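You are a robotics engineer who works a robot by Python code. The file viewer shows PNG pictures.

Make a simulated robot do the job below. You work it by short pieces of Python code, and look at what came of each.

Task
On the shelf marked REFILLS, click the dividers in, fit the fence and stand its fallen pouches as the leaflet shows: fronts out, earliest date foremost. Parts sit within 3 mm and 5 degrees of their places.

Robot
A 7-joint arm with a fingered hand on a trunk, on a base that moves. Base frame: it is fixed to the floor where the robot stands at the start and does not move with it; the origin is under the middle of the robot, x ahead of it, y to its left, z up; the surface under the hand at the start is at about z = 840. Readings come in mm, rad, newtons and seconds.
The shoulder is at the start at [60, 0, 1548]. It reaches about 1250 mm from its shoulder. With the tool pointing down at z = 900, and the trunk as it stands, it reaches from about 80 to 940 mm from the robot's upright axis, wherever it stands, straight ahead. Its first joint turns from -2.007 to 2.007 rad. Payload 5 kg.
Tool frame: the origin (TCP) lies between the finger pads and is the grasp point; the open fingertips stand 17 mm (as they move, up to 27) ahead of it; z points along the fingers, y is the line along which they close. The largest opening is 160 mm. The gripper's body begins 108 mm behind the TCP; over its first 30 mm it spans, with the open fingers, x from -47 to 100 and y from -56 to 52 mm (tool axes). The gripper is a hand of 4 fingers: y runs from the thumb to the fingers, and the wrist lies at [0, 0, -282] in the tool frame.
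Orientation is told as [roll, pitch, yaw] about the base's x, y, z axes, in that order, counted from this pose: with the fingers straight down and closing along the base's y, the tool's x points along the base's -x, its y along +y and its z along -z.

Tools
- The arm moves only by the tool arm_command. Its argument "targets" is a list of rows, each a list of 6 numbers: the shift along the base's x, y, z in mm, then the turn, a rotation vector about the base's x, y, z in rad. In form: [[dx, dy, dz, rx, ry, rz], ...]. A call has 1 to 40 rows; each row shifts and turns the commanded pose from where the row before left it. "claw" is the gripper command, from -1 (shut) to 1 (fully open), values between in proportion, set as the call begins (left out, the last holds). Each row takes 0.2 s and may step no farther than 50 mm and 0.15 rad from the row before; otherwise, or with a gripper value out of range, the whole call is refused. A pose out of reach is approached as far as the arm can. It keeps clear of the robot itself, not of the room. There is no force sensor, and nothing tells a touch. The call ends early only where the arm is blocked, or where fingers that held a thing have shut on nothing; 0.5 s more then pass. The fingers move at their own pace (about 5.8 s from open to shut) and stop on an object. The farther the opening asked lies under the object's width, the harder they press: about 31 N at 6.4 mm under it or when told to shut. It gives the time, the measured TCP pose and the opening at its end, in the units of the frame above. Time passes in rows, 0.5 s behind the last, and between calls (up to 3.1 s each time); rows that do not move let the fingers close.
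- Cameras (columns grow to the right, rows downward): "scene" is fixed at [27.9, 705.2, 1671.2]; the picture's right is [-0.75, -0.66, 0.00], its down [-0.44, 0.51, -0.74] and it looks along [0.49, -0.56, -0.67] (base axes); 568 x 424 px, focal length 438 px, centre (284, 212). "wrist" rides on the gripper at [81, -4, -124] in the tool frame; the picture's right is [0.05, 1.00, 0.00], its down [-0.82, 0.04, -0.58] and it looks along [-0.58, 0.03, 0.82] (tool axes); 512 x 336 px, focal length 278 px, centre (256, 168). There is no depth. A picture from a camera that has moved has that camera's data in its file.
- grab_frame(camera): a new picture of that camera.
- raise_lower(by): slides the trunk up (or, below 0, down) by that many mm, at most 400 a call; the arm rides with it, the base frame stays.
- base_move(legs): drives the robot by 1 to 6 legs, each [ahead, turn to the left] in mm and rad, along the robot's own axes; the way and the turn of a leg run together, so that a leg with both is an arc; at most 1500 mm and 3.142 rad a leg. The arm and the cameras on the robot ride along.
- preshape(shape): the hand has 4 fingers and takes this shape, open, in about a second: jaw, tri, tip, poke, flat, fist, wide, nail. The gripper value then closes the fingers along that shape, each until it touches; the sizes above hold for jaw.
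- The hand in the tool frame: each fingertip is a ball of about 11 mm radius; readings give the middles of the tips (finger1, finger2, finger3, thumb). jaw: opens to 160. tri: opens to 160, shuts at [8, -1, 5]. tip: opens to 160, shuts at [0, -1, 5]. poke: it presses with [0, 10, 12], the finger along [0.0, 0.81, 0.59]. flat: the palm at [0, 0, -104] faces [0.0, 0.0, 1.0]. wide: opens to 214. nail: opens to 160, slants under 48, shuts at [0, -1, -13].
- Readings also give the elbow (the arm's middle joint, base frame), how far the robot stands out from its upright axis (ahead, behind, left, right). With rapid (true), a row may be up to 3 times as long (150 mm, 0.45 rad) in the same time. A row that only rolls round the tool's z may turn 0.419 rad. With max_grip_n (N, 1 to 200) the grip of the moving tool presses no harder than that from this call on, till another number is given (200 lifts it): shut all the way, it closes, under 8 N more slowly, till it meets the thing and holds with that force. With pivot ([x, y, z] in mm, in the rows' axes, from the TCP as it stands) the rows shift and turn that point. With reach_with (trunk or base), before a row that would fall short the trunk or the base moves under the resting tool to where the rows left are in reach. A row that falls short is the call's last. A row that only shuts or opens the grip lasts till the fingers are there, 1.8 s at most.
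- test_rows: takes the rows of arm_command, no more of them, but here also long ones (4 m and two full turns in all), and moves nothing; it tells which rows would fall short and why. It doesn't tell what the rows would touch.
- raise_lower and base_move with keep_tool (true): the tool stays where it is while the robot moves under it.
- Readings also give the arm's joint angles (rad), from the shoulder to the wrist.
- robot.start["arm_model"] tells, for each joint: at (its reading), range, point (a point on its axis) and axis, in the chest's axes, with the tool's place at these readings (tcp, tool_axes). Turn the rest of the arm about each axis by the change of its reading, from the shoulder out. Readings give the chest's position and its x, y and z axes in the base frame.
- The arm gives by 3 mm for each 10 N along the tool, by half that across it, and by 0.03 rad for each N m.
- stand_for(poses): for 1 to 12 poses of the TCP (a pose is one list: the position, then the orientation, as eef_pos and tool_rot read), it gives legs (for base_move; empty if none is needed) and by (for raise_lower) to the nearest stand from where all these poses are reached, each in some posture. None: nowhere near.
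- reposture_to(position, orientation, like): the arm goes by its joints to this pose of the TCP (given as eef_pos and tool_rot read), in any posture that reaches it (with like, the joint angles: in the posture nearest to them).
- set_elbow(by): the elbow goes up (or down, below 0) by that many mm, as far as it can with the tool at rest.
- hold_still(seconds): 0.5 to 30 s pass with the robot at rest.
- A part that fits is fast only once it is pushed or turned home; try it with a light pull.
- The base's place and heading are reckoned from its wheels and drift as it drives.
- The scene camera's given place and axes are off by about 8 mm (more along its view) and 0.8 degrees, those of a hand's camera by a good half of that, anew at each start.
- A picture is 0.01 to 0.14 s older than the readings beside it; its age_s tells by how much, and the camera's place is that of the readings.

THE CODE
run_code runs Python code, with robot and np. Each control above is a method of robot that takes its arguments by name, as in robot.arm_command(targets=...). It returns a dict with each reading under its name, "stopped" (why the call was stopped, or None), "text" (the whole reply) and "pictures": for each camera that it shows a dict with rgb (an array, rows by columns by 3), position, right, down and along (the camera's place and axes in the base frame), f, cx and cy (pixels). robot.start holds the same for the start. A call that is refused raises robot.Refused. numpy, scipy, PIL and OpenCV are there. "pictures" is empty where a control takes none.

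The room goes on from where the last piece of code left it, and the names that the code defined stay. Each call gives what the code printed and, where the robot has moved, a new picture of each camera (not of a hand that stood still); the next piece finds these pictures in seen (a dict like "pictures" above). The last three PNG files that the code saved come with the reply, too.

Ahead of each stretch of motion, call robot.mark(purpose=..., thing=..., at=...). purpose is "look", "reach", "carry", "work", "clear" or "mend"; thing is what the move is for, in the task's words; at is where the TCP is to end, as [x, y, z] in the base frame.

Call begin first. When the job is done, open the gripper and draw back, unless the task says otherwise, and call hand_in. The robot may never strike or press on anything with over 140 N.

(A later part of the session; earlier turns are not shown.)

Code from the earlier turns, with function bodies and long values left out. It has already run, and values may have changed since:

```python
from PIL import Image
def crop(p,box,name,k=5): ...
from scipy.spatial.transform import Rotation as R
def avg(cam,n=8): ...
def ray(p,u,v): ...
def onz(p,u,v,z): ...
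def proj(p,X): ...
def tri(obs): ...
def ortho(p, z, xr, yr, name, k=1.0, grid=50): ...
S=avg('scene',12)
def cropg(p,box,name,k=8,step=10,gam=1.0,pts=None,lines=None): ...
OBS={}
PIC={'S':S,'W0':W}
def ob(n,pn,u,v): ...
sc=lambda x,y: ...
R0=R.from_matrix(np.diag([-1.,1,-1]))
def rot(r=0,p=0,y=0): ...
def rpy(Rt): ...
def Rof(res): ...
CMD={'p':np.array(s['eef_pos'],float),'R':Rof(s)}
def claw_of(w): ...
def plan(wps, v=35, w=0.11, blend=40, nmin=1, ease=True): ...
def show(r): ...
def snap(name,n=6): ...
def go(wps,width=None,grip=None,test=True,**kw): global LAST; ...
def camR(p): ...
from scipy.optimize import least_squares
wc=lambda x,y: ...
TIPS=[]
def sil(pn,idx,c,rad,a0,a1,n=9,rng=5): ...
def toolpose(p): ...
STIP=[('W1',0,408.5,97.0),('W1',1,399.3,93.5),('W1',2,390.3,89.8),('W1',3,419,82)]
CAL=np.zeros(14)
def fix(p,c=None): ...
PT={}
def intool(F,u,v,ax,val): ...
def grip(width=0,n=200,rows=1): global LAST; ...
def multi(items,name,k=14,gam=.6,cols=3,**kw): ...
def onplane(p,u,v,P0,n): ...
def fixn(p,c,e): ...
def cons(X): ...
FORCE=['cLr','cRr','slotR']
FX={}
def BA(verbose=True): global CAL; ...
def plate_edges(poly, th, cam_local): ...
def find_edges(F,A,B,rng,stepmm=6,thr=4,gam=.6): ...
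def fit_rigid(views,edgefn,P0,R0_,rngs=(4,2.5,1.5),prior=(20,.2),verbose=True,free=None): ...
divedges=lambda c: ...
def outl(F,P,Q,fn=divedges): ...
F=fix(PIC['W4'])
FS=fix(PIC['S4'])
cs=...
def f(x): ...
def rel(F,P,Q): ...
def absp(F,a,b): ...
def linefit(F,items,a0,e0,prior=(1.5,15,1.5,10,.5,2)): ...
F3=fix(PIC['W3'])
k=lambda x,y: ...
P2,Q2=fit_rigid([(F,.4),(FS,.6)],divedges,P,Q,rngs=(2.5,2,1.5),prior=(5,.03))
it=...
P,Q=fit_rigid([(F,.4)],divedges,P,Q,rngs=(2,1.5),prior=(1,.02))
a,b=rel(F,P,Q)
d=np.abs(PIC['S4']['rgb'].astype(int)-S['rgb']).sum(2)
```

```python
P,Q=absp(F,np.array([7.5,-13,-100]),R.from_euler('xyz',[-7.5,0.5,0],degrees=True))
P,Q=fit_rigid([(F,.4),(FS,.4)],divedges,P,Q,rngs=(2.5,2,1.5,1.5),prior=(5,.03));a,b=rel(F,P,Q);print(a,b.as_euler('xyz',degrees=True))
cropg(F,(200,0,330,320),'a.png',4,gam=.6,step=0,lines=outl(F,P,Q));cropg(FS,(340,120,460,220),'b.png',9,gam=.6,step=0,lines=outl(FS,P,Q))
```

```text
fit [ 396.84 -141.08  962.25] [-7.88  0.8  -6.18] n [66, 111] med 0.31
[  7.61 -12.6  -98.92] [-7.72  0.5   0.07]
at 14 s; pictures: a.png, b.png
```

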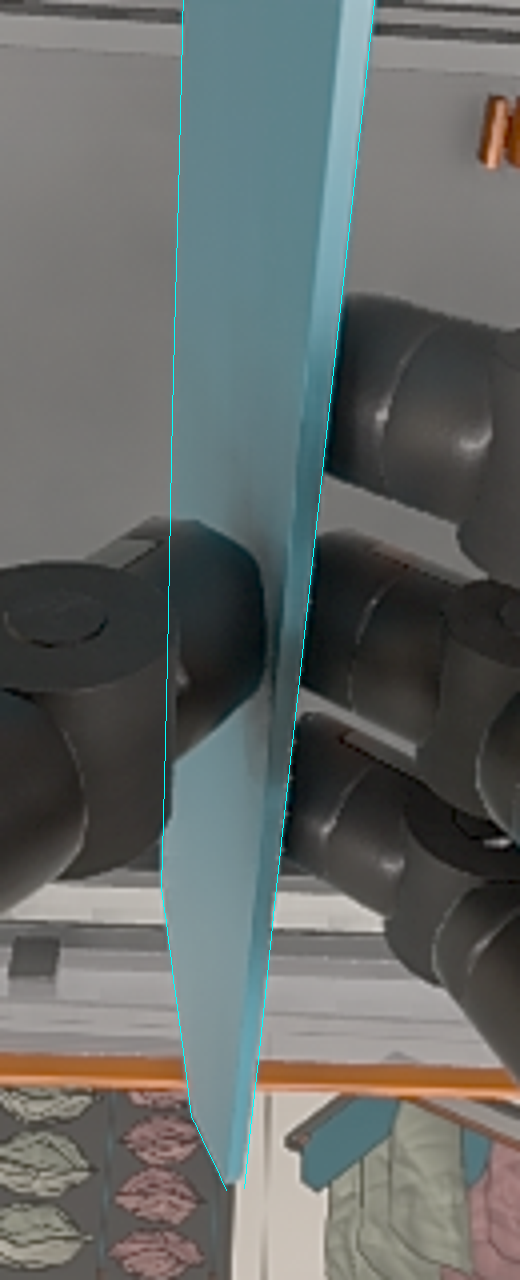

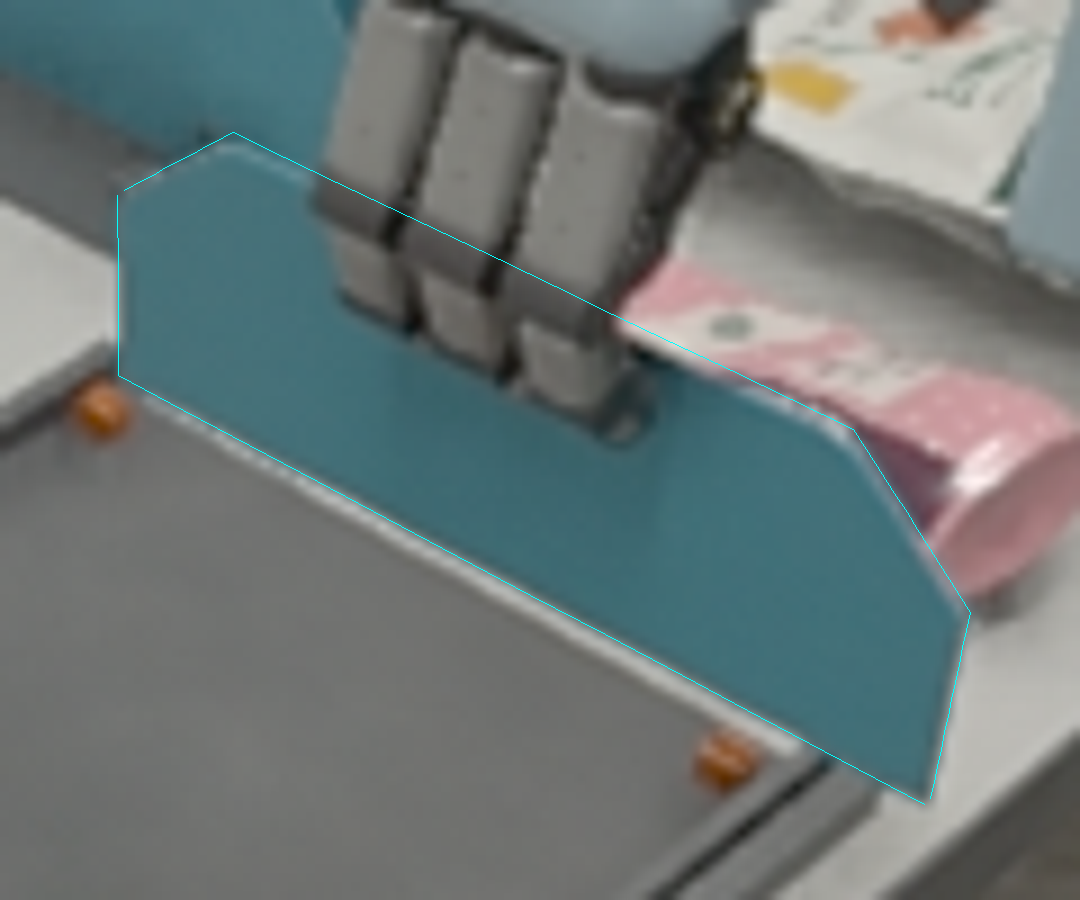

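```python
YAW=-6.37
def Rz(y): return R.from_euler('z',y,degrees=True)
def hand_for(P,Q,a,b):
    Rh=Q*b.inv();return np.array(P)-Rh.apply(a),Rh*R0
OFF=np.array([0.3,2.2,0.2])
cL=(PT['cLf']+PT['cLr'])/2
tp,tq=hand_for(cL+Rz(YAW).apply([-55,-12,30]),Rz(YAW),a,b)
r=go([(tp-OFF,tq)],v=32)
def look(n,fn=divedges,rngs=(3,2,1.5,1.5),sbox=(250,140,400,290)):
    global F,FS,P,Q,a,b
    F=fix(snap('W'+n));PIC['S'+n]=avg('scene',3);FS=fix(PIC['S'+n]);print('tcp',F['tcp'],np.degrees(rpy(F['R'])))
    P,Q=absp(F,a,b);P,Q=fit_rigid([(F,.4),(FS,.4)],fn,P,Q,rngs=rngs,prior=(5,.03));a,b=rel(F,P,Q);print('in hand',a,b.as_euler('xyz',degrees=True))
    cl=[PT[c] for c in PT if c[0] in 'cs']
    cropg(F,(150,100,360,336),'a.png',5,gam=.6,step=10,lines=outl(F,P,Q,fn),pts=cl);cropg(FS,sbox,'b.png',8,gam=.6,step=10,lines=outl(FS,P,Q,fn),pts=cl)
look('5')
```

```text
t 16.4 pos [448.9, 70.8, 987.8] rpy [ 7.62 -0.52 -6.47] w 0.9 stop None
   cmd [449.05  68.91 986.64] [ 7.72 -0.49 -6.51] q [-0.065, 1.131, 0.019, 2.292, -0.351, -0.332, -1.051] elbow [528.8, 34.5, 1720.3] chest [0.2, -0.3, 1549.1]
tcp [449.47  71.2  988.8 ] [ 7.8  -0.64 -6.4 ]
fit [460.87  70.99 886.05] [-0.14  0.01 -6.51] n [67, 97] med 0.51
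in hand [  10.2   -12.91 -102.06] [-7.94  0.63 -0.2 ]
at 16 s; pictures: scene, wrist, a.png, b.png
```

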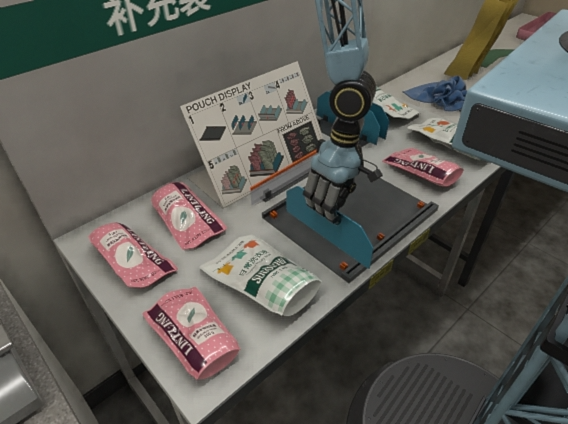

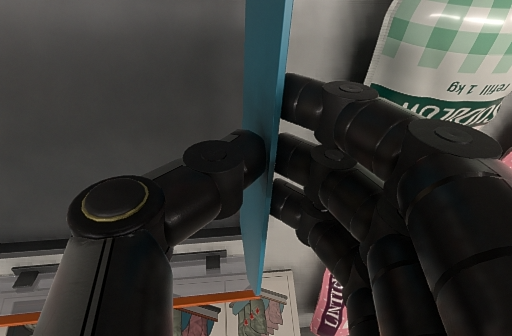

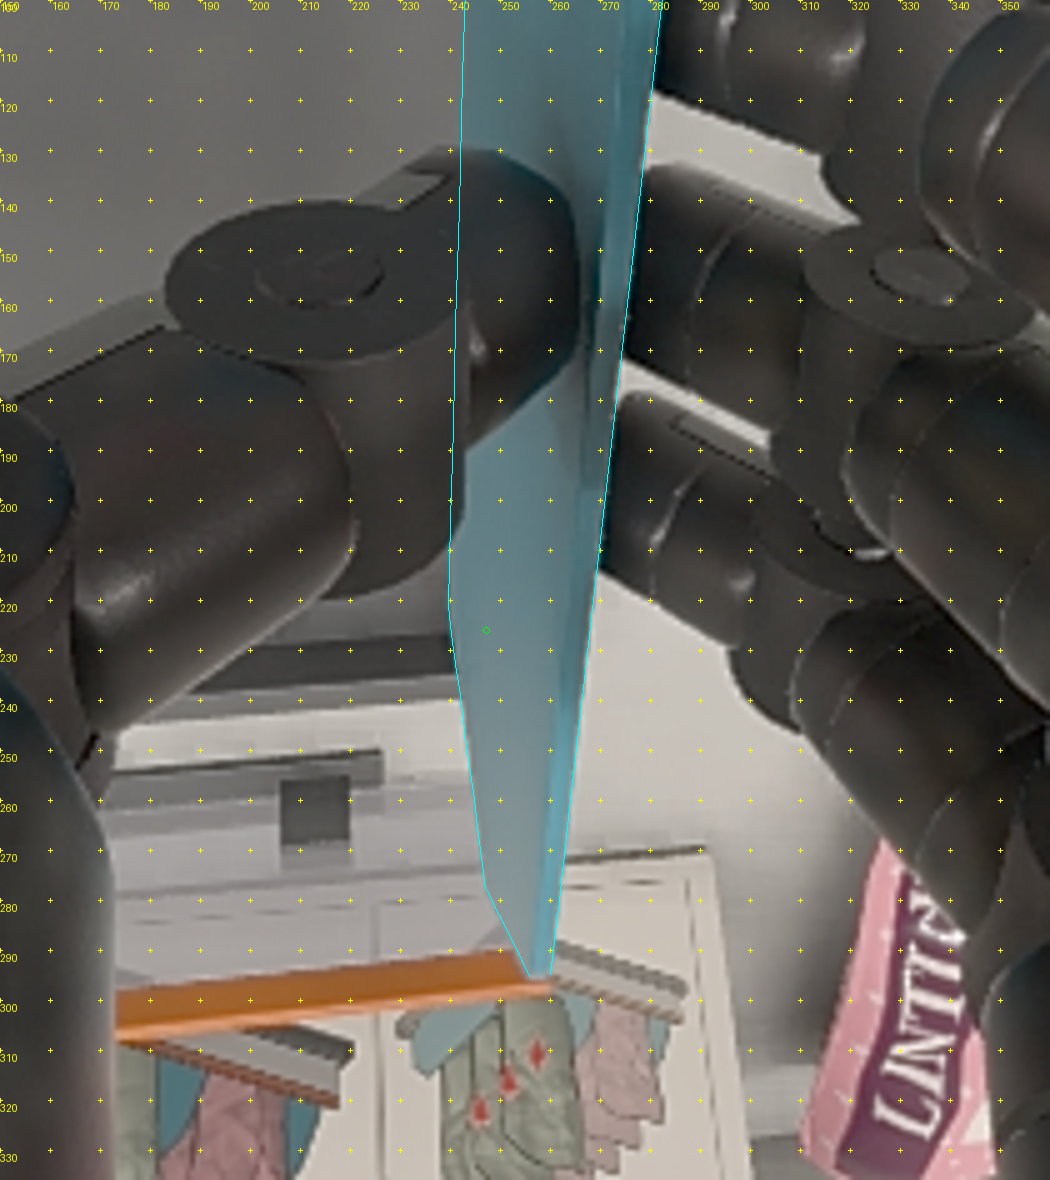

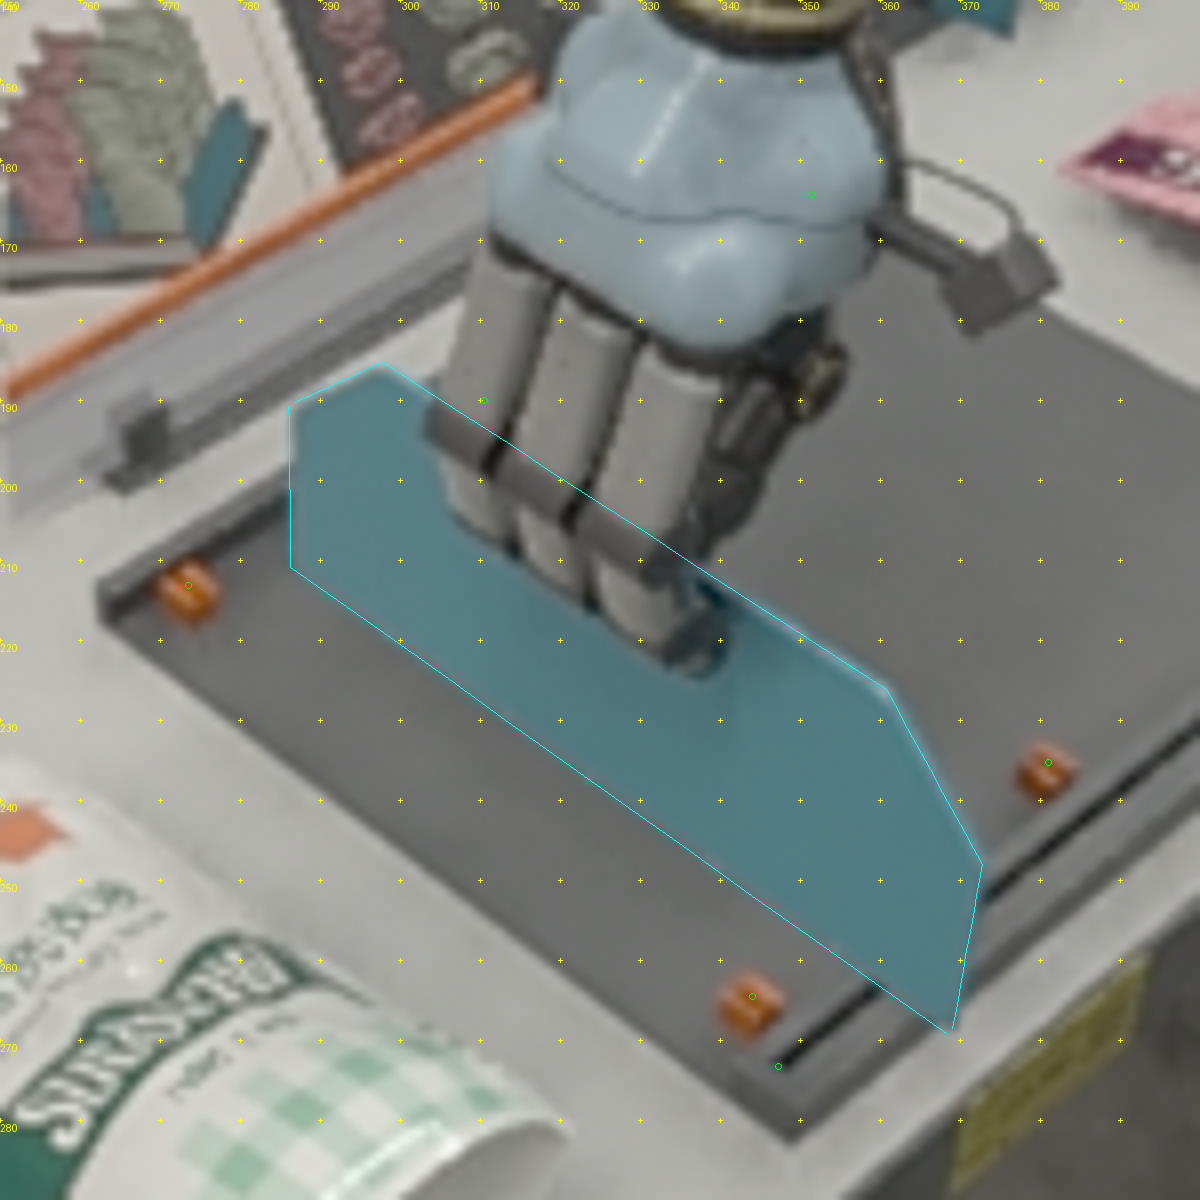

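```python
ob('leafBL','W5',291.6,269.0);ob('leafBL','S',223.3,207.9)
ob('fenceTL','W5',260.3,297.6);ob('fenceTL','S',250.9,188.3)
ob('standL','W5',226.6,249.6);ob('standL','S',265.3,201.9)
ob('standR','W4',198.3,230.3);ob('standR','S',330.7,162.7)
def divpoly(L,H,C): return np.array([(-L/2,0),(L/2,0),(L/2,H-C),(L/2-C,H),(-L/2+C,H),(-L/2,H-C)],float)
EDG=[]
def add_edges(n):
    Fw=fix(PIC['W'+n]);Fs=fix(PIC['S'+n]);P,Q=absp(Fw,a,b);P,Q=fit_rigid([(Fw,.4),(Fs,.4)],divedges,P,Q,rngs=(3,2,1.5),prior=(5,.03))
    for kind,Fv in (('W',Fw),('S',Fs)):
        cl=Q.inv().apply(Fv['position']-P)
        for j,(A,B) in enumerate(divedges(cl)):
            m=find_edges(Fv,P+Q.apply(A),P+Q.apply(B),1.8,stepmm=4)
            if len(m)<5: continue
            t=np.array([x[0] for x in m]);nr=m[0][2];e=np.array([(x[1]-proj(Fv,P+Q.apply(A+(B-A)*x[0])))@nr for x in m])
            o=least_squares(lambda c:(c[0]+c[1]*t-e)/.2,[np.median(e),0],loss='cauchy');ok=np.abs(o.fun)<2
            if ok.sum()<4: continue
            for tt in (t[ok].min(),t[ok].max()):
                EDG.append((n,kind,cl,j,tt,proj(Fv,P+Q.apply(A+(B-A)*tt))+nr*(o.x[0]+o.x[1]*tt),nr))
add_edges('4');add_edges('5');print(len(EDG))
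XD=np.r_[a,b.as_rotvec(),280,110,40]
def BA2(verbose=True):
    global CAL,XD
    names=[n for n in OBS if len(OBS[n])>=2 or n in FORCE]
    X0=np.array([tri([(fix(PIC[k]),*v) for k,v in OBS[n].items()])[0] if len(OBS[n])>1 else onz(fix(S),*OBS[n]['S'],857) for n in names])
    used=sorted({k for n in names for k in OBS[n]}|{t[0] for t in TIPS}|{t[0] for t in STIP}|{'W'+e[0] for e in EDG});nu=len(used);bb=23+6*nu
    cache={}
    def f(x):
        c=x[:14];xd=x[14:23];E=x[23:bb].reshape(-1,6);X=x[bb:].reshape(-1,3)
        key=x[:bb].tobytes()
        if cache.get('k')!=key:
            F={k:fixn(PIC[k],c,E[j]) for j,k in enumerate(used)};res=[]
            Cs={k:F[k]['tcp']+F[k]['R'].apply(F[k]['tips']) for k in used if 'tips' in F[k]}
            for k,i,u,v in TIPS:
                p=F[k];o,d=ray(p,u,v);w=Cs[k][i]-o
                res.append((np.sqrt(w@w-(w@d)**2)-c[13 if i==3 else 12])/1.2)
            for k,i,u,v in STIP: res+=list((proj(F['S'],Cs[k][i])-[u,v])/1.0)
            res+=list(c[:3]/4.5)+list(c[3:6]/.008)+list(c[6:9]/9)+list(c[9:12]/.014)+[(c[12]-11)/.7,(c[13]-12)/1]
            res+=list((E/[.5,.5,.5,.0015,.0015,.0015]).ravel())
            PQ={n:absp(F['W'+n],xd[:3],R.from_rotvec(xd[3:6])) for n in {e[0] for e in EDG}};poly=divpoly(*xd[6:]);er=[]
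            for n,kind,cl,j,t,q,nr in EDG:
                A,B=plate_edges(poly,3,cl)[j];P,Q=PQ[n]
                er.append((proj(F['S' if kind=='S' else 'W'+n],P+Q.apply(A+(B-A)*t))-q)@nr/.25)
            res+=er;cache.update(k=key,F=F,res=res,er=er)
        F=cache['F'];res=list(cache['res'])
        for n,P in zip(names,X):
            for k,v in OBS[n].items(): res+=list((proj(F[k],P)-v)/.35)
        Xd=dict(zip(names,X));res+=cons(Xd)[:-3]+[(np.linalg.norm(Xd['d%s_ft'%a]-Xd['d%s_rt'%a])-(xd[6]-2*xd[8]))/1.5 for a in 'ABC']
        return np.array(res)
    o=least_squares(f,np.r_[CAL,XD,np.zeros(6*nu),X0.ravel()],loss='soft_l1',x_scale='jac',max_nfev=15)
    CAL=o.x[:14];XD=o.x[14:23];f(o.x);FX.update(cache['F'])
    sd=np.sqrt(np.diag(np.linalg.inv(o.jac.T@o.jac)))
    print('cost',o.cost,len(o.fun));print('wrist',CAL[:3],np.degrees(CAL[3:6]),'sd',sd[:3],np.degrees(sd[3:6]));print('scene',CAL[6:9],np.degrees(CAL[9:12]),CAL[12:])
    print('div',XD[:3],R.from_rotvec(XD[3:6]).as_euler('xyz',degrees=True),XD[6:],sd[14:23]);print(np.round(cache['er'],1))
    for j,(n,P) in enumerate(zip(names,o.x[bb:].reshape(-1,3))):
        PT[n]=P
        if verbose and (verbose is True or n.startswith(verbose)): print(n,P,'sd',sd[bb+3*j:bb+3+3*j].round(1),{k:(proj(FX[k],P)-v).round(1).tolist() for k,v in OBS[n].items()})
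BA2()
ey=PT['cLf']-PT['cRf'];print(np.degrees(np.arctan2(-ey[0],ey[1])),np.linalg.norm(PT['cLf']-PT['cMf']),np.linalg.norm(PT['cRf']-PT['cMf']),np.linalg.norm(PT['cMr']-PT['cMf']))
```

```text
fit [ 396.84 -141.09  962.24] [-7.89  0.81 -6.18] n [66, 111] med 0.44
fit [460.96  70.99 886.06] [-0.13 -0.01 -6.51] n [68, 96] med 0.51
40
cost 86.91897976764892 345
wrist [-5.41 -5.94  7.71] [-0.49  0.31  0.05] sd [0.53 0.71 0.75] [0.17 0.14 0.12]
scene [ 3.39 11.08  3.73] [ 0.61 -0.32 -0.4 ] [10.4  12.01]
div [   8.99  -12.92 -101.23] [-7.91  0.43 -0.1 ] [281.29 110.48  39.71] [1.   0.68 1.62 0.   0.01 0.   1.28 1.31 0.89]
[-0.   1.   2.3  0.9  2.2 -0.1 -0.  -0.1 -1.  -0.9 -1.3 -0.5  1.4 -3.3  4.7  3.8  2.5 -5.5 -0.5  0.2 -0.8  3.7 -0.8 -0.5  0.5 -2.6  2.5 -0.   1.3  1.5  1.1
 -0.4  3.   6.  -3.9 -6.2  0.1  1.4  3.4  0.1]
dA_fb [ 616.5  -374.07  844.07] sd [1.1 1.  1.7] {'S': [0.2, 0.0], 'W0': [-0.1, -0.1], 'W1': [0.0, 0.1]}
dB_fb [ 611.4  -423.99  844.2 ] sd [1.1 1.1 1.8] {'S': [-0.1, -0.1], 'W0': [0.0, 0.1], 'W1': [-0.1, -0.1]}
dC_fb [ 605.55 -473.65  843.57] sd [1.1 1.1 1.8] {'S': [-0.1, -0.2], 'W0': [-0.1, 0.2], 'W1': [-0.0, -0.3]}
dA_fm [ 615.5  -377.78  914.68] sd [1.1 0.9 1.7] {'S': [0.4, 0.4], 'W0': [-0.0, -0.0], 'W1': [-0.0, 0.2]}
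dB_fm [ 609.67 -427.23  915.01] sd [1.1 0.9 1.7] {'S': [0.3, 0.4], 'W0': [0.2, -0.1], 'W1': [-0.1, 0.2]}
dC_fm [ 604.24 -476.87  914.83] sd [1.1 1.  1.6] {'S': [0.0, 0.2], 'W0': [0.2, -0.5], 'W1': [-0.2, 0.6]}
dA_ft [ 654.68 -383.94  952.58] sd [1.2 0.9 1.5] {'S': [0.5, 0.6], 'W0': [0.2, -0.1], 'W1': [-0.1, 0.2]}
dB_ft [ 649.13 -433.52  952.86] sd [1.  0.9 1.3] {'S': [0.3, 0.2], 'W0': [0.0, -0.0], 'W1': [-0.0, 0.1]}
dC_ft [ 644.32 -482.96  952.19] sd [1.  0.9 1.3] {'S': [0.2, -0.1], 'W0': [-0.0, -0.1], 'W1': [0.0, 0.1]}
dA_rt [ 853.91 -405.8   952.61] sd [1.7 0.9 1.5] {'S': [-0.2, -0.3], 'W0': [0.0, 0.1], 'W1': [0.0, -0.4], 'W2': [-0.0, 0.0]}
dB_rt [ 848.32 -455.36  952.89] sd [1.5 1.  1.3] {'S': [-0.3, -0.3], 'W0': [0.1, 0.1], 'W1': [0.0, -0.1], 'W2': [-0.0, -0.0]}
dC_rt [ 843.78 -504.96  952.25] sd [1.7 1.1 1.4] {'S': [-0.2, -0.1], 'W0': [0.0, -0.1], 'W1': [-0.1, 0.0]}
rack_fl [ 647.95 -358.06  843.79] sd [1.3 1.1 1.9] {'W1': [0.0, 0.0], 'S': [0.2, 0.0]}
rack_fr [ 634.11 -496.56  840.26] sd [1.6 1.2 2.8] {'W1': [0.1, -0.3], 'W0': [-0.3, 0.5]}
cRf [ 349.79 -237.2   856.93] sd [0.8 1.5 1.5] {'W4': [0.3, -0.1], 'S': [0.1, -0.4]}
cMf [369.95 -54.04 856.93] sd [0.8 1.1 1.5] {'W4': [0.2, -0.1], 'S': [-0.3, -0.2]}
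cLf [385.9   91.13 857.  ] sd [1.  1.3 1.5] {'W4': [-0.2, -0.4], 'S': [-0.2, -0.1]}
cRr [ 605.42 -265.28  856.94] sd [1.1 1.4 1.5] {'S': [0.3, -0.0]}
cMr [625.56 -82.13 856.83] sd [1.1 1.1 1.5] {'S': [0.1, -0.3], 'W1': [0.3, 0.2]}
cLr [641.54  63.02 856.96] sd [1.2 1.3 1.5] {'S': [-0.2, 0.2]}
railR [ 333.1  -262.64  859.43] sd [0.9 1.6 1.6] {'W4': [-0.0, 0.4], 'S': [-0.1, -1.1]}
railL [375.03 117.91 859.49] sd [1.  1.4 1.6] {'W4': [0.0, -0.0], 'S': [0.1, -0.0]}
slotL [363.36 110.63 859.55] sd [1.  1.3 1.6] {'W4': [-0.1, 0.0], 'S': [-0.0, 0.1]}
slotR [ 323.5  -251.77  859.48] sd [0.9 2.5 1.6] {'S': [-0.0, -0.4]}
leafBL [777.41 127.18 841.42] sd [2.6 1.2 2.3] {'W5': [-0.1, 0.2], 'S': [0.1, 0.4]}
fenceTL [720.09  67.22 910.97] sd [2.3 1.1 1.8] {'W5': [0.0, -0.2], 'S': [-0.0, -0.9]}
standL [704.27  29.26 840.06] sd [2.5 1.2 2.4] {'W5': [-0.1, 0.1], 'S': [0.1, 0.3]}
standR [ 672.3  -248.35  841.58] sd [2.5 1.9 2.6] {'W4': [0.1, -0.0], 'S': [0.1, -0.1]}
-6.275079085657205 146.04627544747783 184.26318574835778 257.15744751375655
at 16 s; pictures: none, as the robot has not moved
```

```python
YAW=-6.3
a=XD[:3].copy();b=R.from_rotvec(XD[3:6])
cL=(PT['cLf']+PT['cLr'])/2;cM=(PT['cMf']+PT['cMr'])/2;cR=(PT['cRf']+PT['cRr'])/2
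tp,tq=hand_for(cL+[0,0,6],Rz(YAW),a,b)
OFF=np.array([0.4,2.2,1.0])
r=go([(tp-OFF+[0,0,14],tq),(tp-OFF,tq)],v=20,blend=12)
look('6');print(cL,Rz(-YAW).apply(P-cL))
```

```text
t 18.4 pos [504.1, 76.4, 962.3] rpy [ 7.62 -0.52 -6.47] w 1.5 stop None
   cmd [503.48  74.81 963.95] [ 7.91 -0.44 -6.26] q [-0.033, 1.171, 0.052, 2.149, -0.382, -0.222, -1.031] elbow [534.1, 18.3, 1704.3] chest [0.1, -0.2, 1549.1]
tcp [502.7   76.33 964.13] [ 7.78 -0.46 -6.52]
fit [514.94  76.08 860.65] [-0.09  0.39 -6.57] n [59, 110] med 0.5
in hand [  11.37  -12.9  -102.77] [-7.88  0.83 -0.16]
[513.72  77.07 856.98] [ 1.33 -0.85  3.67]
at 18 s; pictures: scene, wrist, a.png, b.png
```

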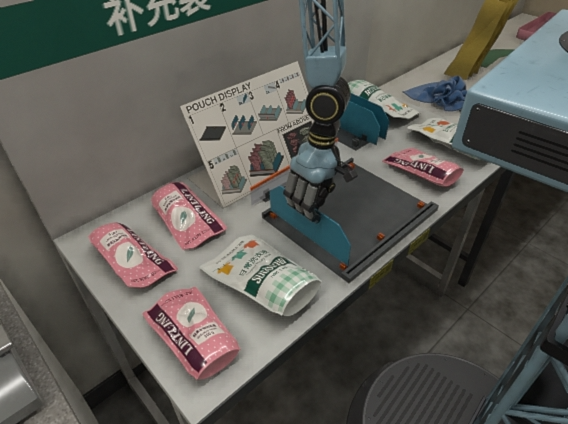

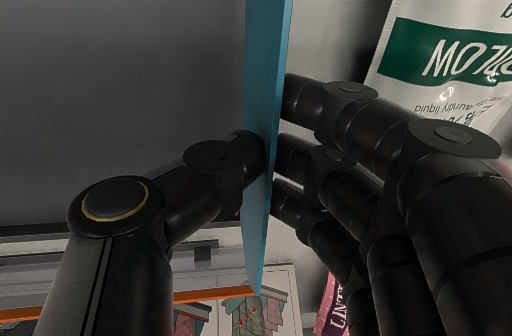

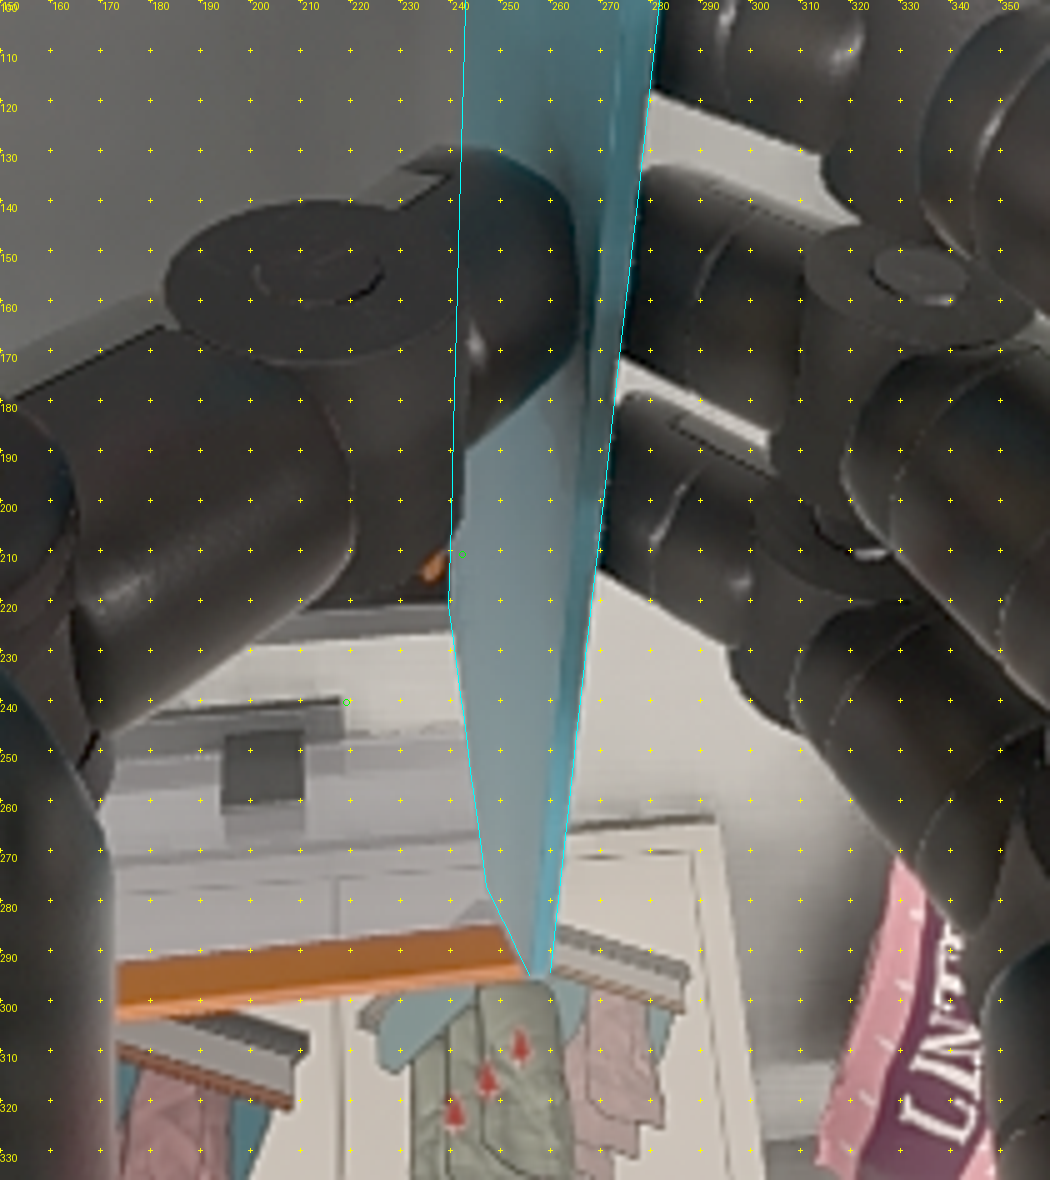

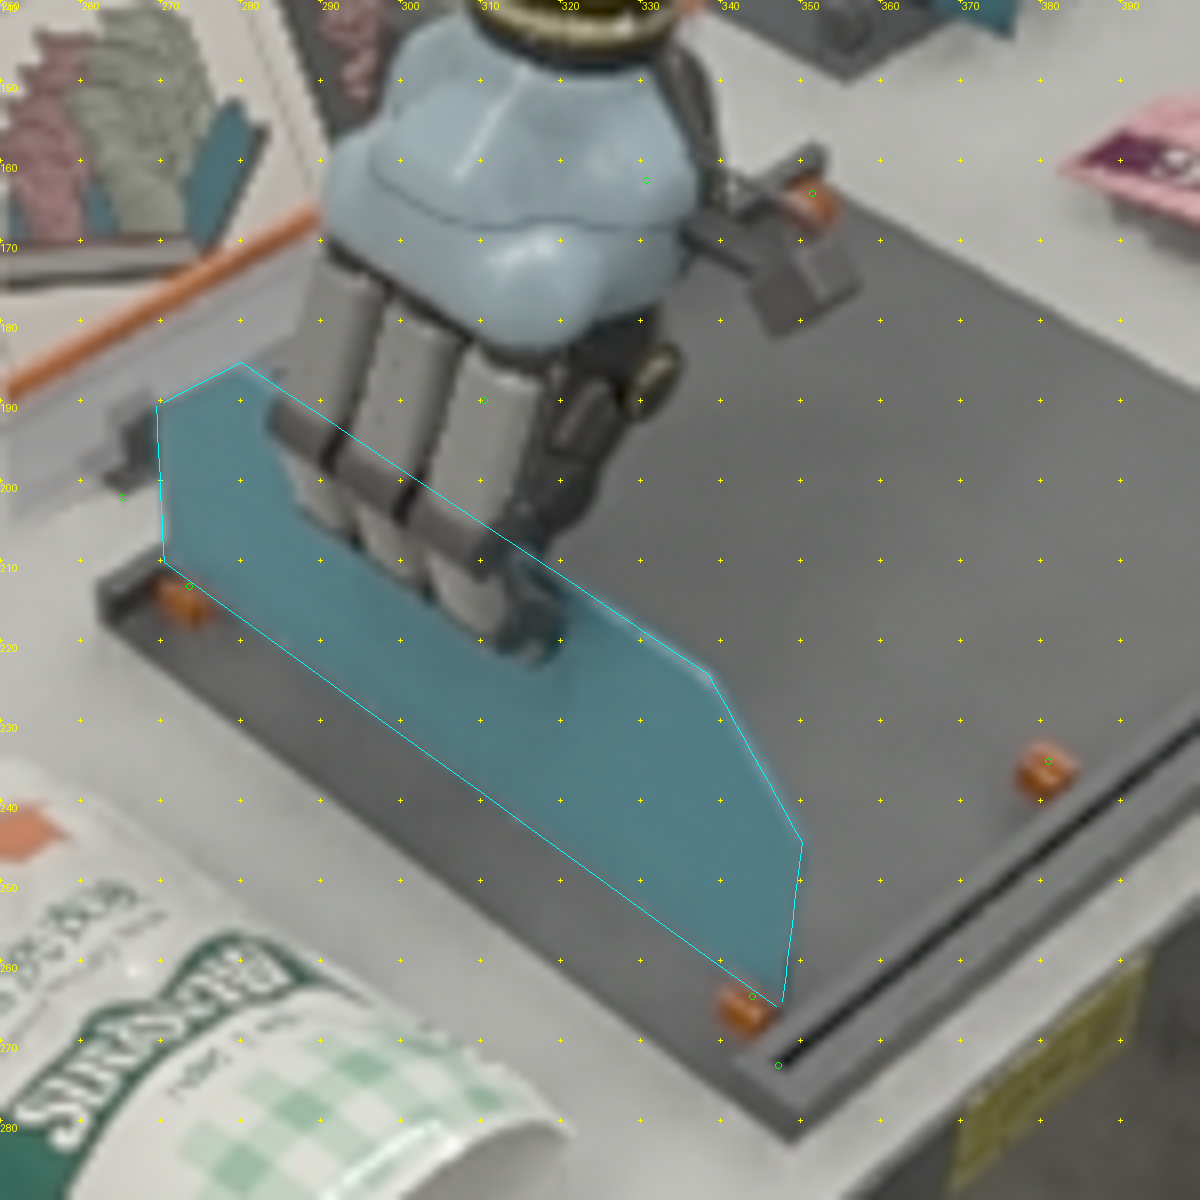

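```python
def cliplines(c,w=4.75):
    return [[c+Rz(YAW).apply([-10,s*w,0]),c+Rz(YAW).apply([10,s*w,0])] for s in(-1,1)]
cropg(F,(220,195,260,235),'a.png',20,gam=.5,step=5,lines=cliplines(PT['cLr'])+outl(F,P,Q))
multi([(FS,(258,198,288,228)),(FS,(332,252,362,282))],'b.png',k=22,lines=cliplines(PT['cLr'])+cliplines(PT['cLf']))
F4=FX['W4'];multi([(F4,(135,10,170,45)),(F4,(310,15,345,50)),(F4,(445,25,480,60))],'c.png',k=14,lines=cliplines(PT['cLf'])+cliplines(PT['cMf'])+cliplines(PT['cRf']))
```

```text
at 18 s; pictures: a.png, b.png, c.png
```

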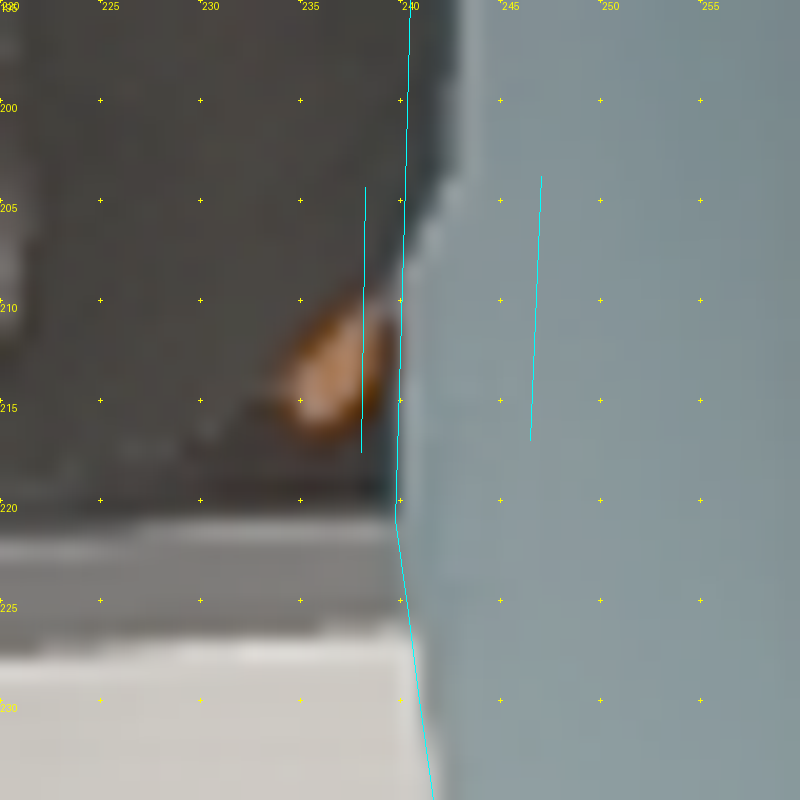

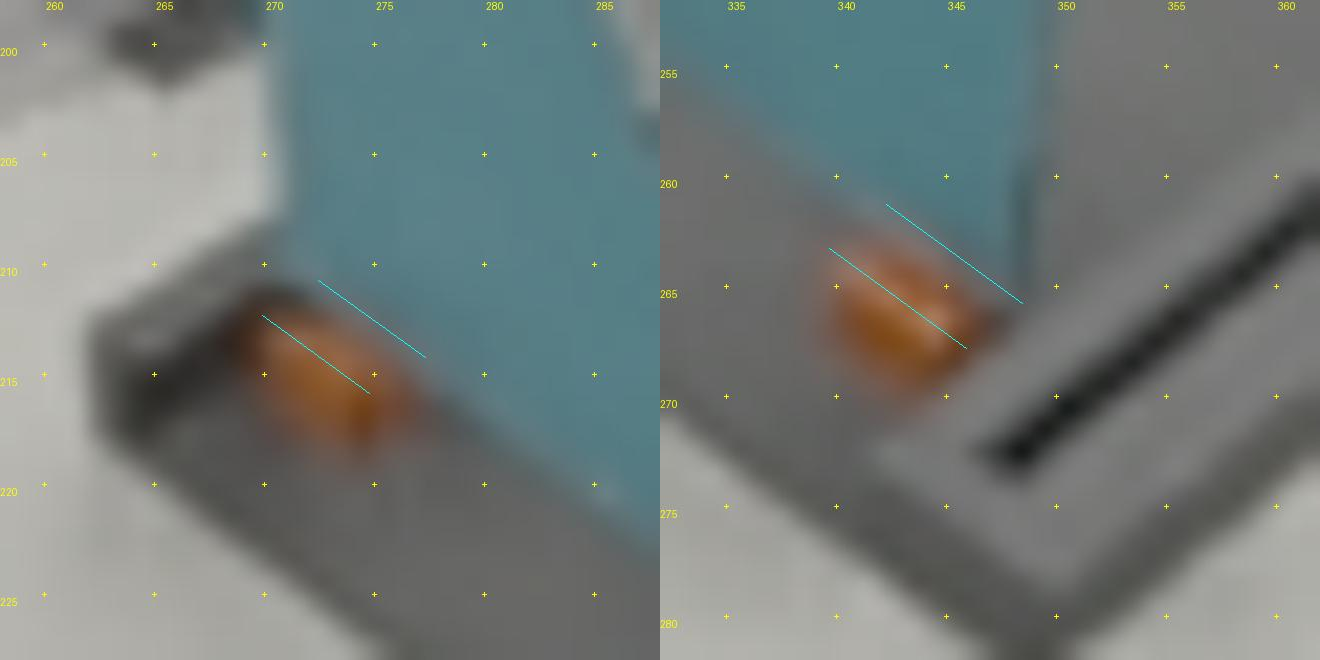

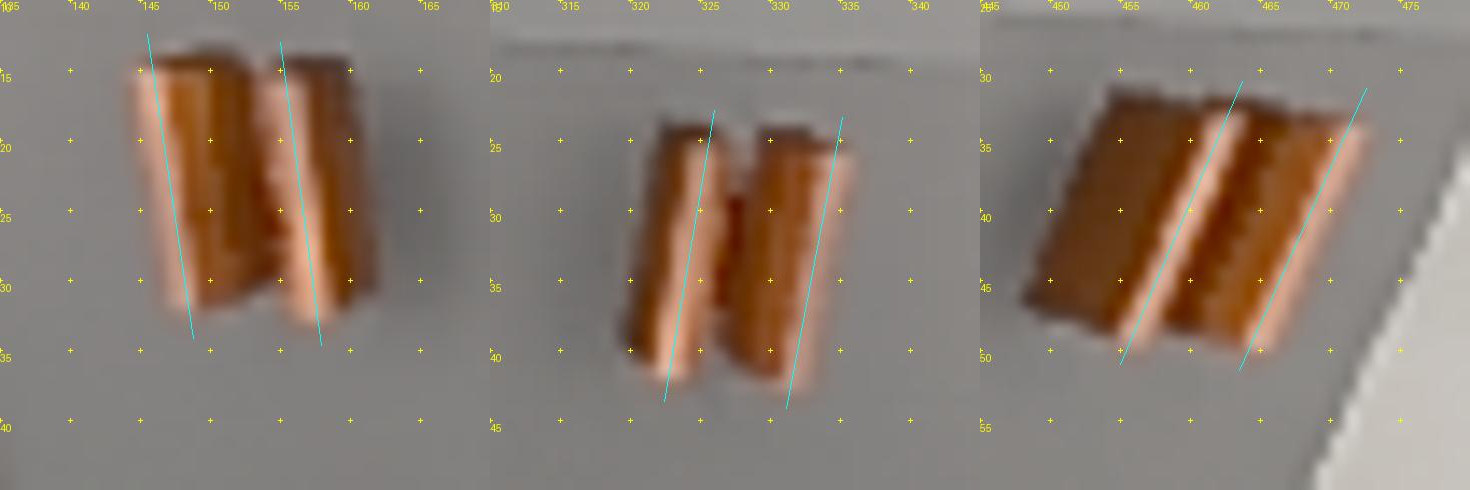

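```python
def mv(d,**kw): return go([(CMD['p']+Rz(YAW).apply(d),None)],**kw)
robot.mark(purpose='work',thing='first divider',at=[502,76,943])
p0=CMD['p']+Rz(YAW).apply([-1.5,-.7,0])
r=go([(p0+[0,0,-2],None),(p0+[0,0,-20],None)],v=4,blend=0)
look('7');print(cL,Rz(-YAW).apply(P-cL));print(r['fingertips'])
multi([(FS,(258,198,288,228)),(FS,(332,252,362,282))],'c.png',k=22)
```

```text
t 20.3 pos [502.4, 76.5, 950.6] rpy [ 7.79 -0.11 -6.53] w 2.6 stop None
   cmd [501.92  74.28 943.95] [ 7.91 -0.44 -6.26] q [-0.03, 1.199, 0.054, 2.128, -0.386, -0.223, -1.03] elbow [541.3, 18.9, 1690.3] chest [-0.2, 0.6, 1548.2]
tcp [502.03  76.46 949.6 ] [ 7.7  -0.24 -6.55]
fit [507.89  75.32 848.28] [-1.28  3.1  -6.17] n [68, 98] med 0.49
in hand [   5.52  -14.04 -100.37] [-8.99  3.36 -0.08]
[513.72  77.07 856.98] [-5.6  -2.39 -8.7 ]
[[29.7, 10.2, 5.0], [-0.3, 9.5, 5.4], [-30.4, 10.2, 6.5], [0.3, -9.7, 2.4]]
at 20 s; pictures: scene, wrist, a.png, b.png, c.png
```

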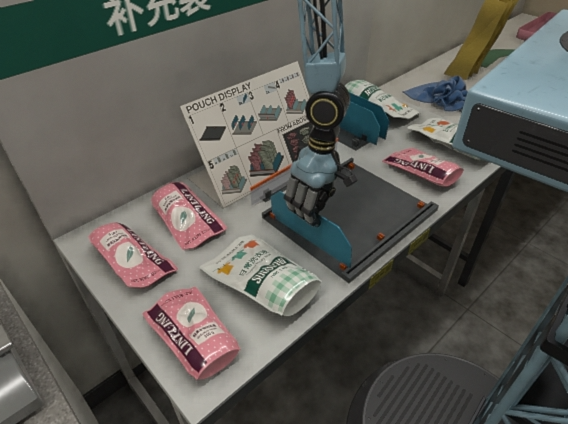

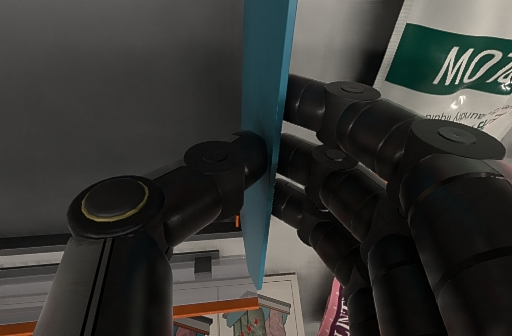

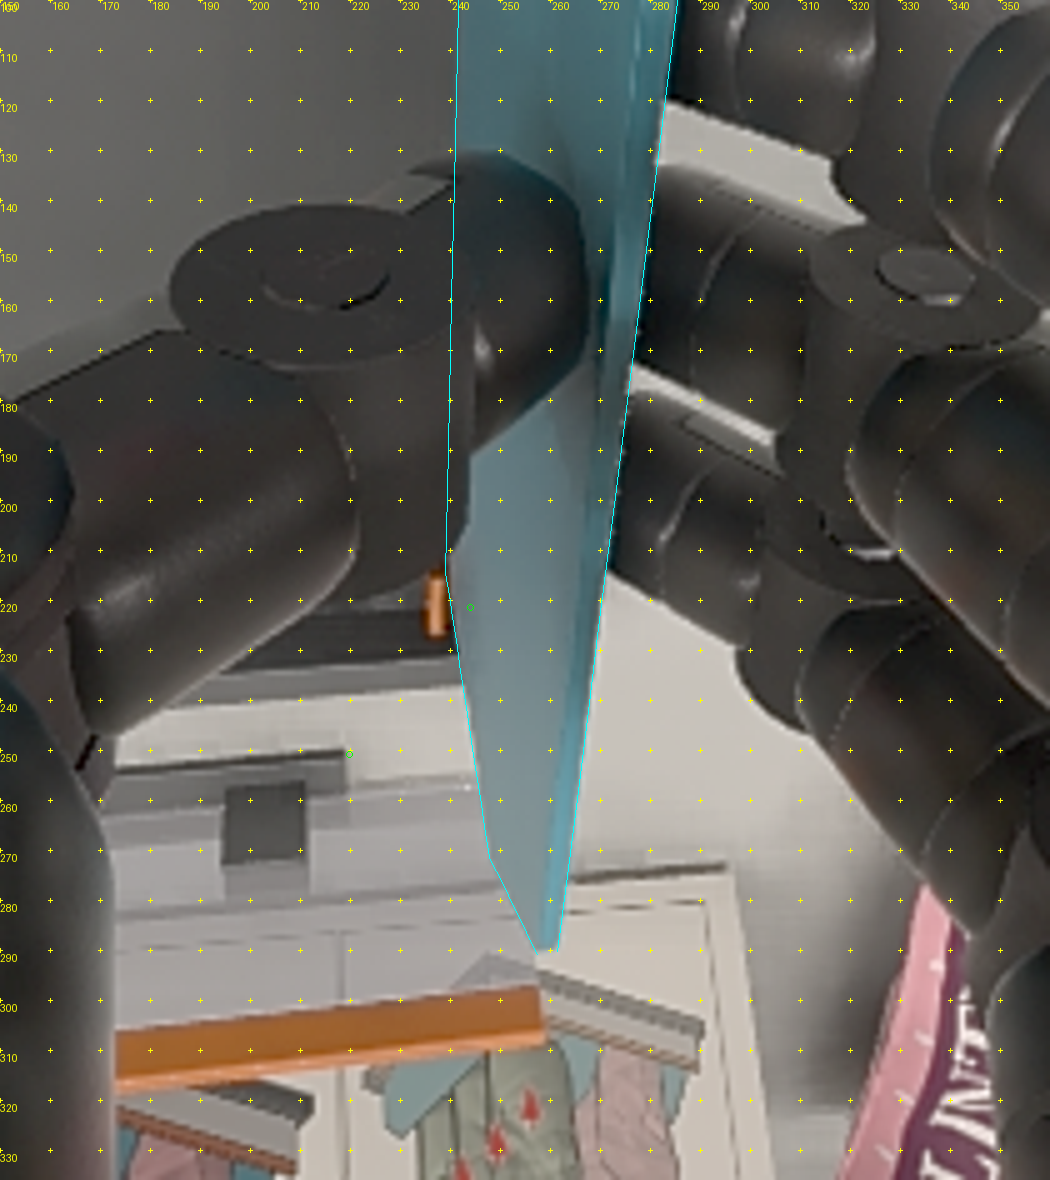

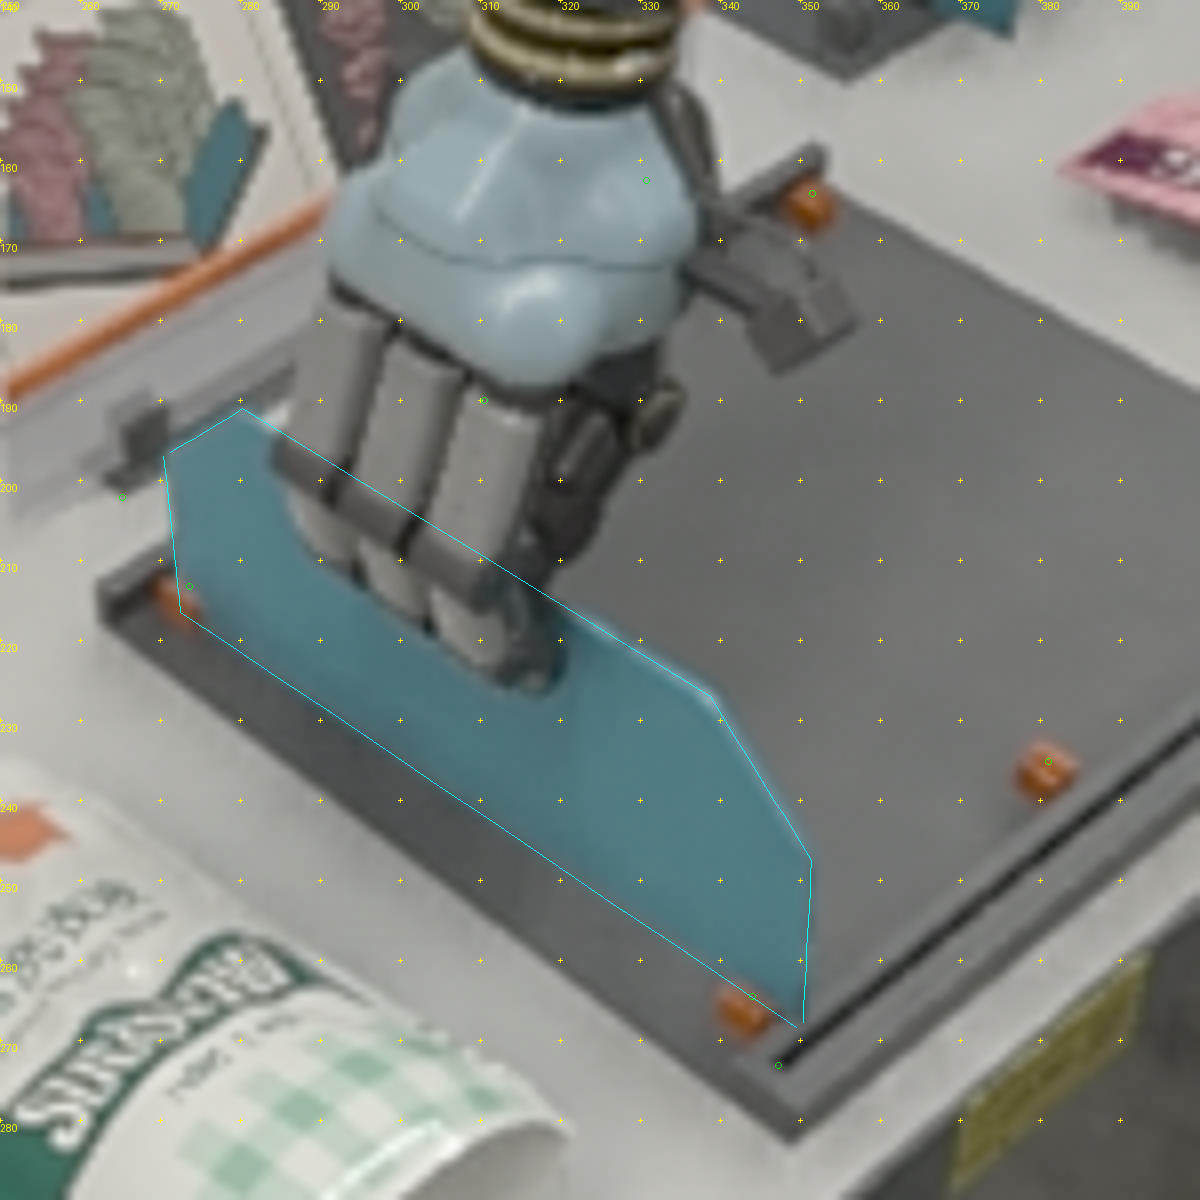

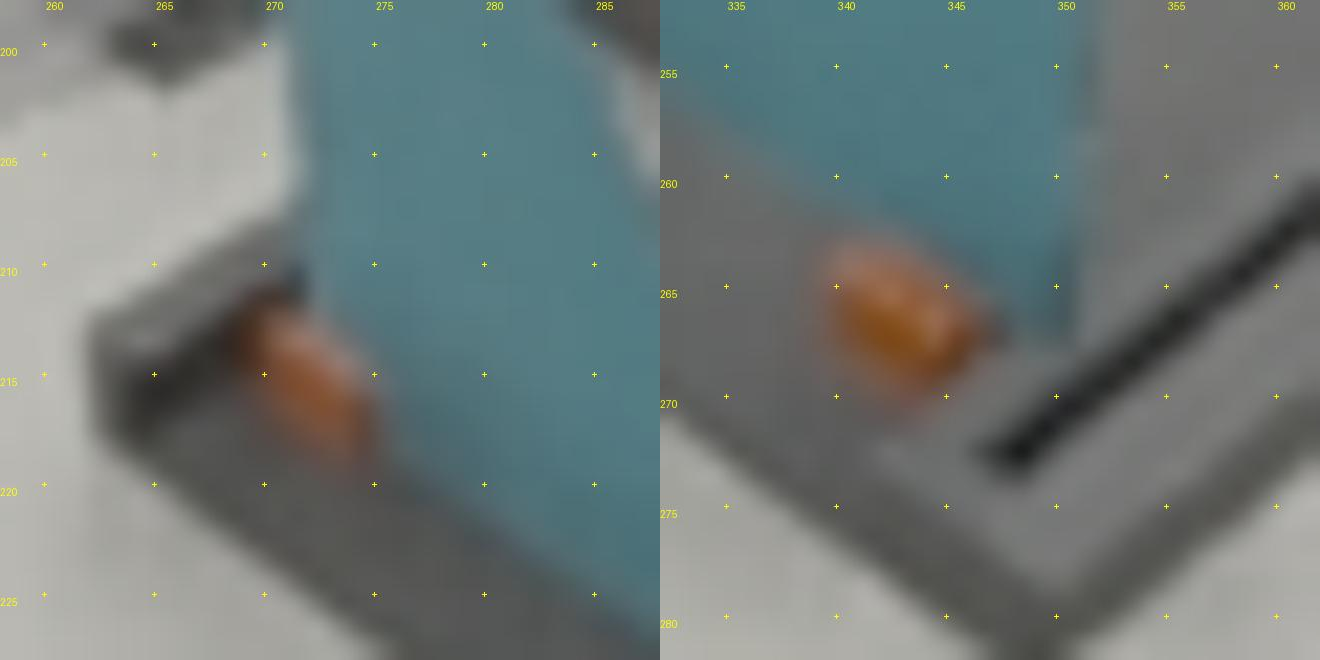

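```python
robot.mark(purpose='mend',thing='first divider',at=[504,75,941])
OFF=np.array([0.2,2.0,0.0]);ROFF=R.from_euler('xyz',[-.18,0,-.22],degrees=True)
def hc(P,Q):
    tp,tq=hand_for(P,Q,a,b);return tp-OFF,ROFF.inv()*tq
T=cL+Rz(YAW).apply([2.0,-2.3,0]);T[2]=841
w1=hc(P+[0,0,1.5],Q);w2=hc(np.r_[T[:2],P[2]+1.5],Q);w3=hc(T,Rz(YAW))
print(w1[0],w2[0],w3[0])
r=go([w1,w2,w3],v=4,w=.02,blend=0)
look('8');print(cL,Rz(-YAW).apply(P-cL));print(r['fingertips'])
multi([(FS,(258,198,288,228)),(FS,(332,252,362,282))],'c.png',k=22)
```

```text
[501.83  74.46 951.1 ] [509.4   73.72 951.1 ] [503.71  72.09 941.84]
t 22.5 pos [503.0, 72.3, 942.7] rpy [ 9.17 -3.15 -6.42] w 3.0 stop None
   cmd [503.71  72.09 941.84] [ 9.18 -3.31 -6.54] q [-0.037, 1.218, 0.031, 2.143, -0.387, -0.323, -1.042] elbow [543.1, 17.9, 1681.5] chest [0.3, -1.3, 1549.1]
tcp [502.76  72.42 942.68] [ 9.22 -3.23 -6.51]
fit [519.1   73.7  839.96] [ 0.49 -0.53 -6.3 ] n [70, 106] med 0.51
in hand [  10.27  -13.49 -102.63] [-8.72  2.7  -0.22]
[513.72  77.07 856.98] [  5.71  -2.76 -17.02]
[[29.7, 10.2, 5.0], [-0.3, 9.5, 5.4], [-30.4, 10.2, 6.5], [0.3, -9.7, 2.4]]
at 23 s; pictures: scene, wrist, a.png, b.png, c.png
```

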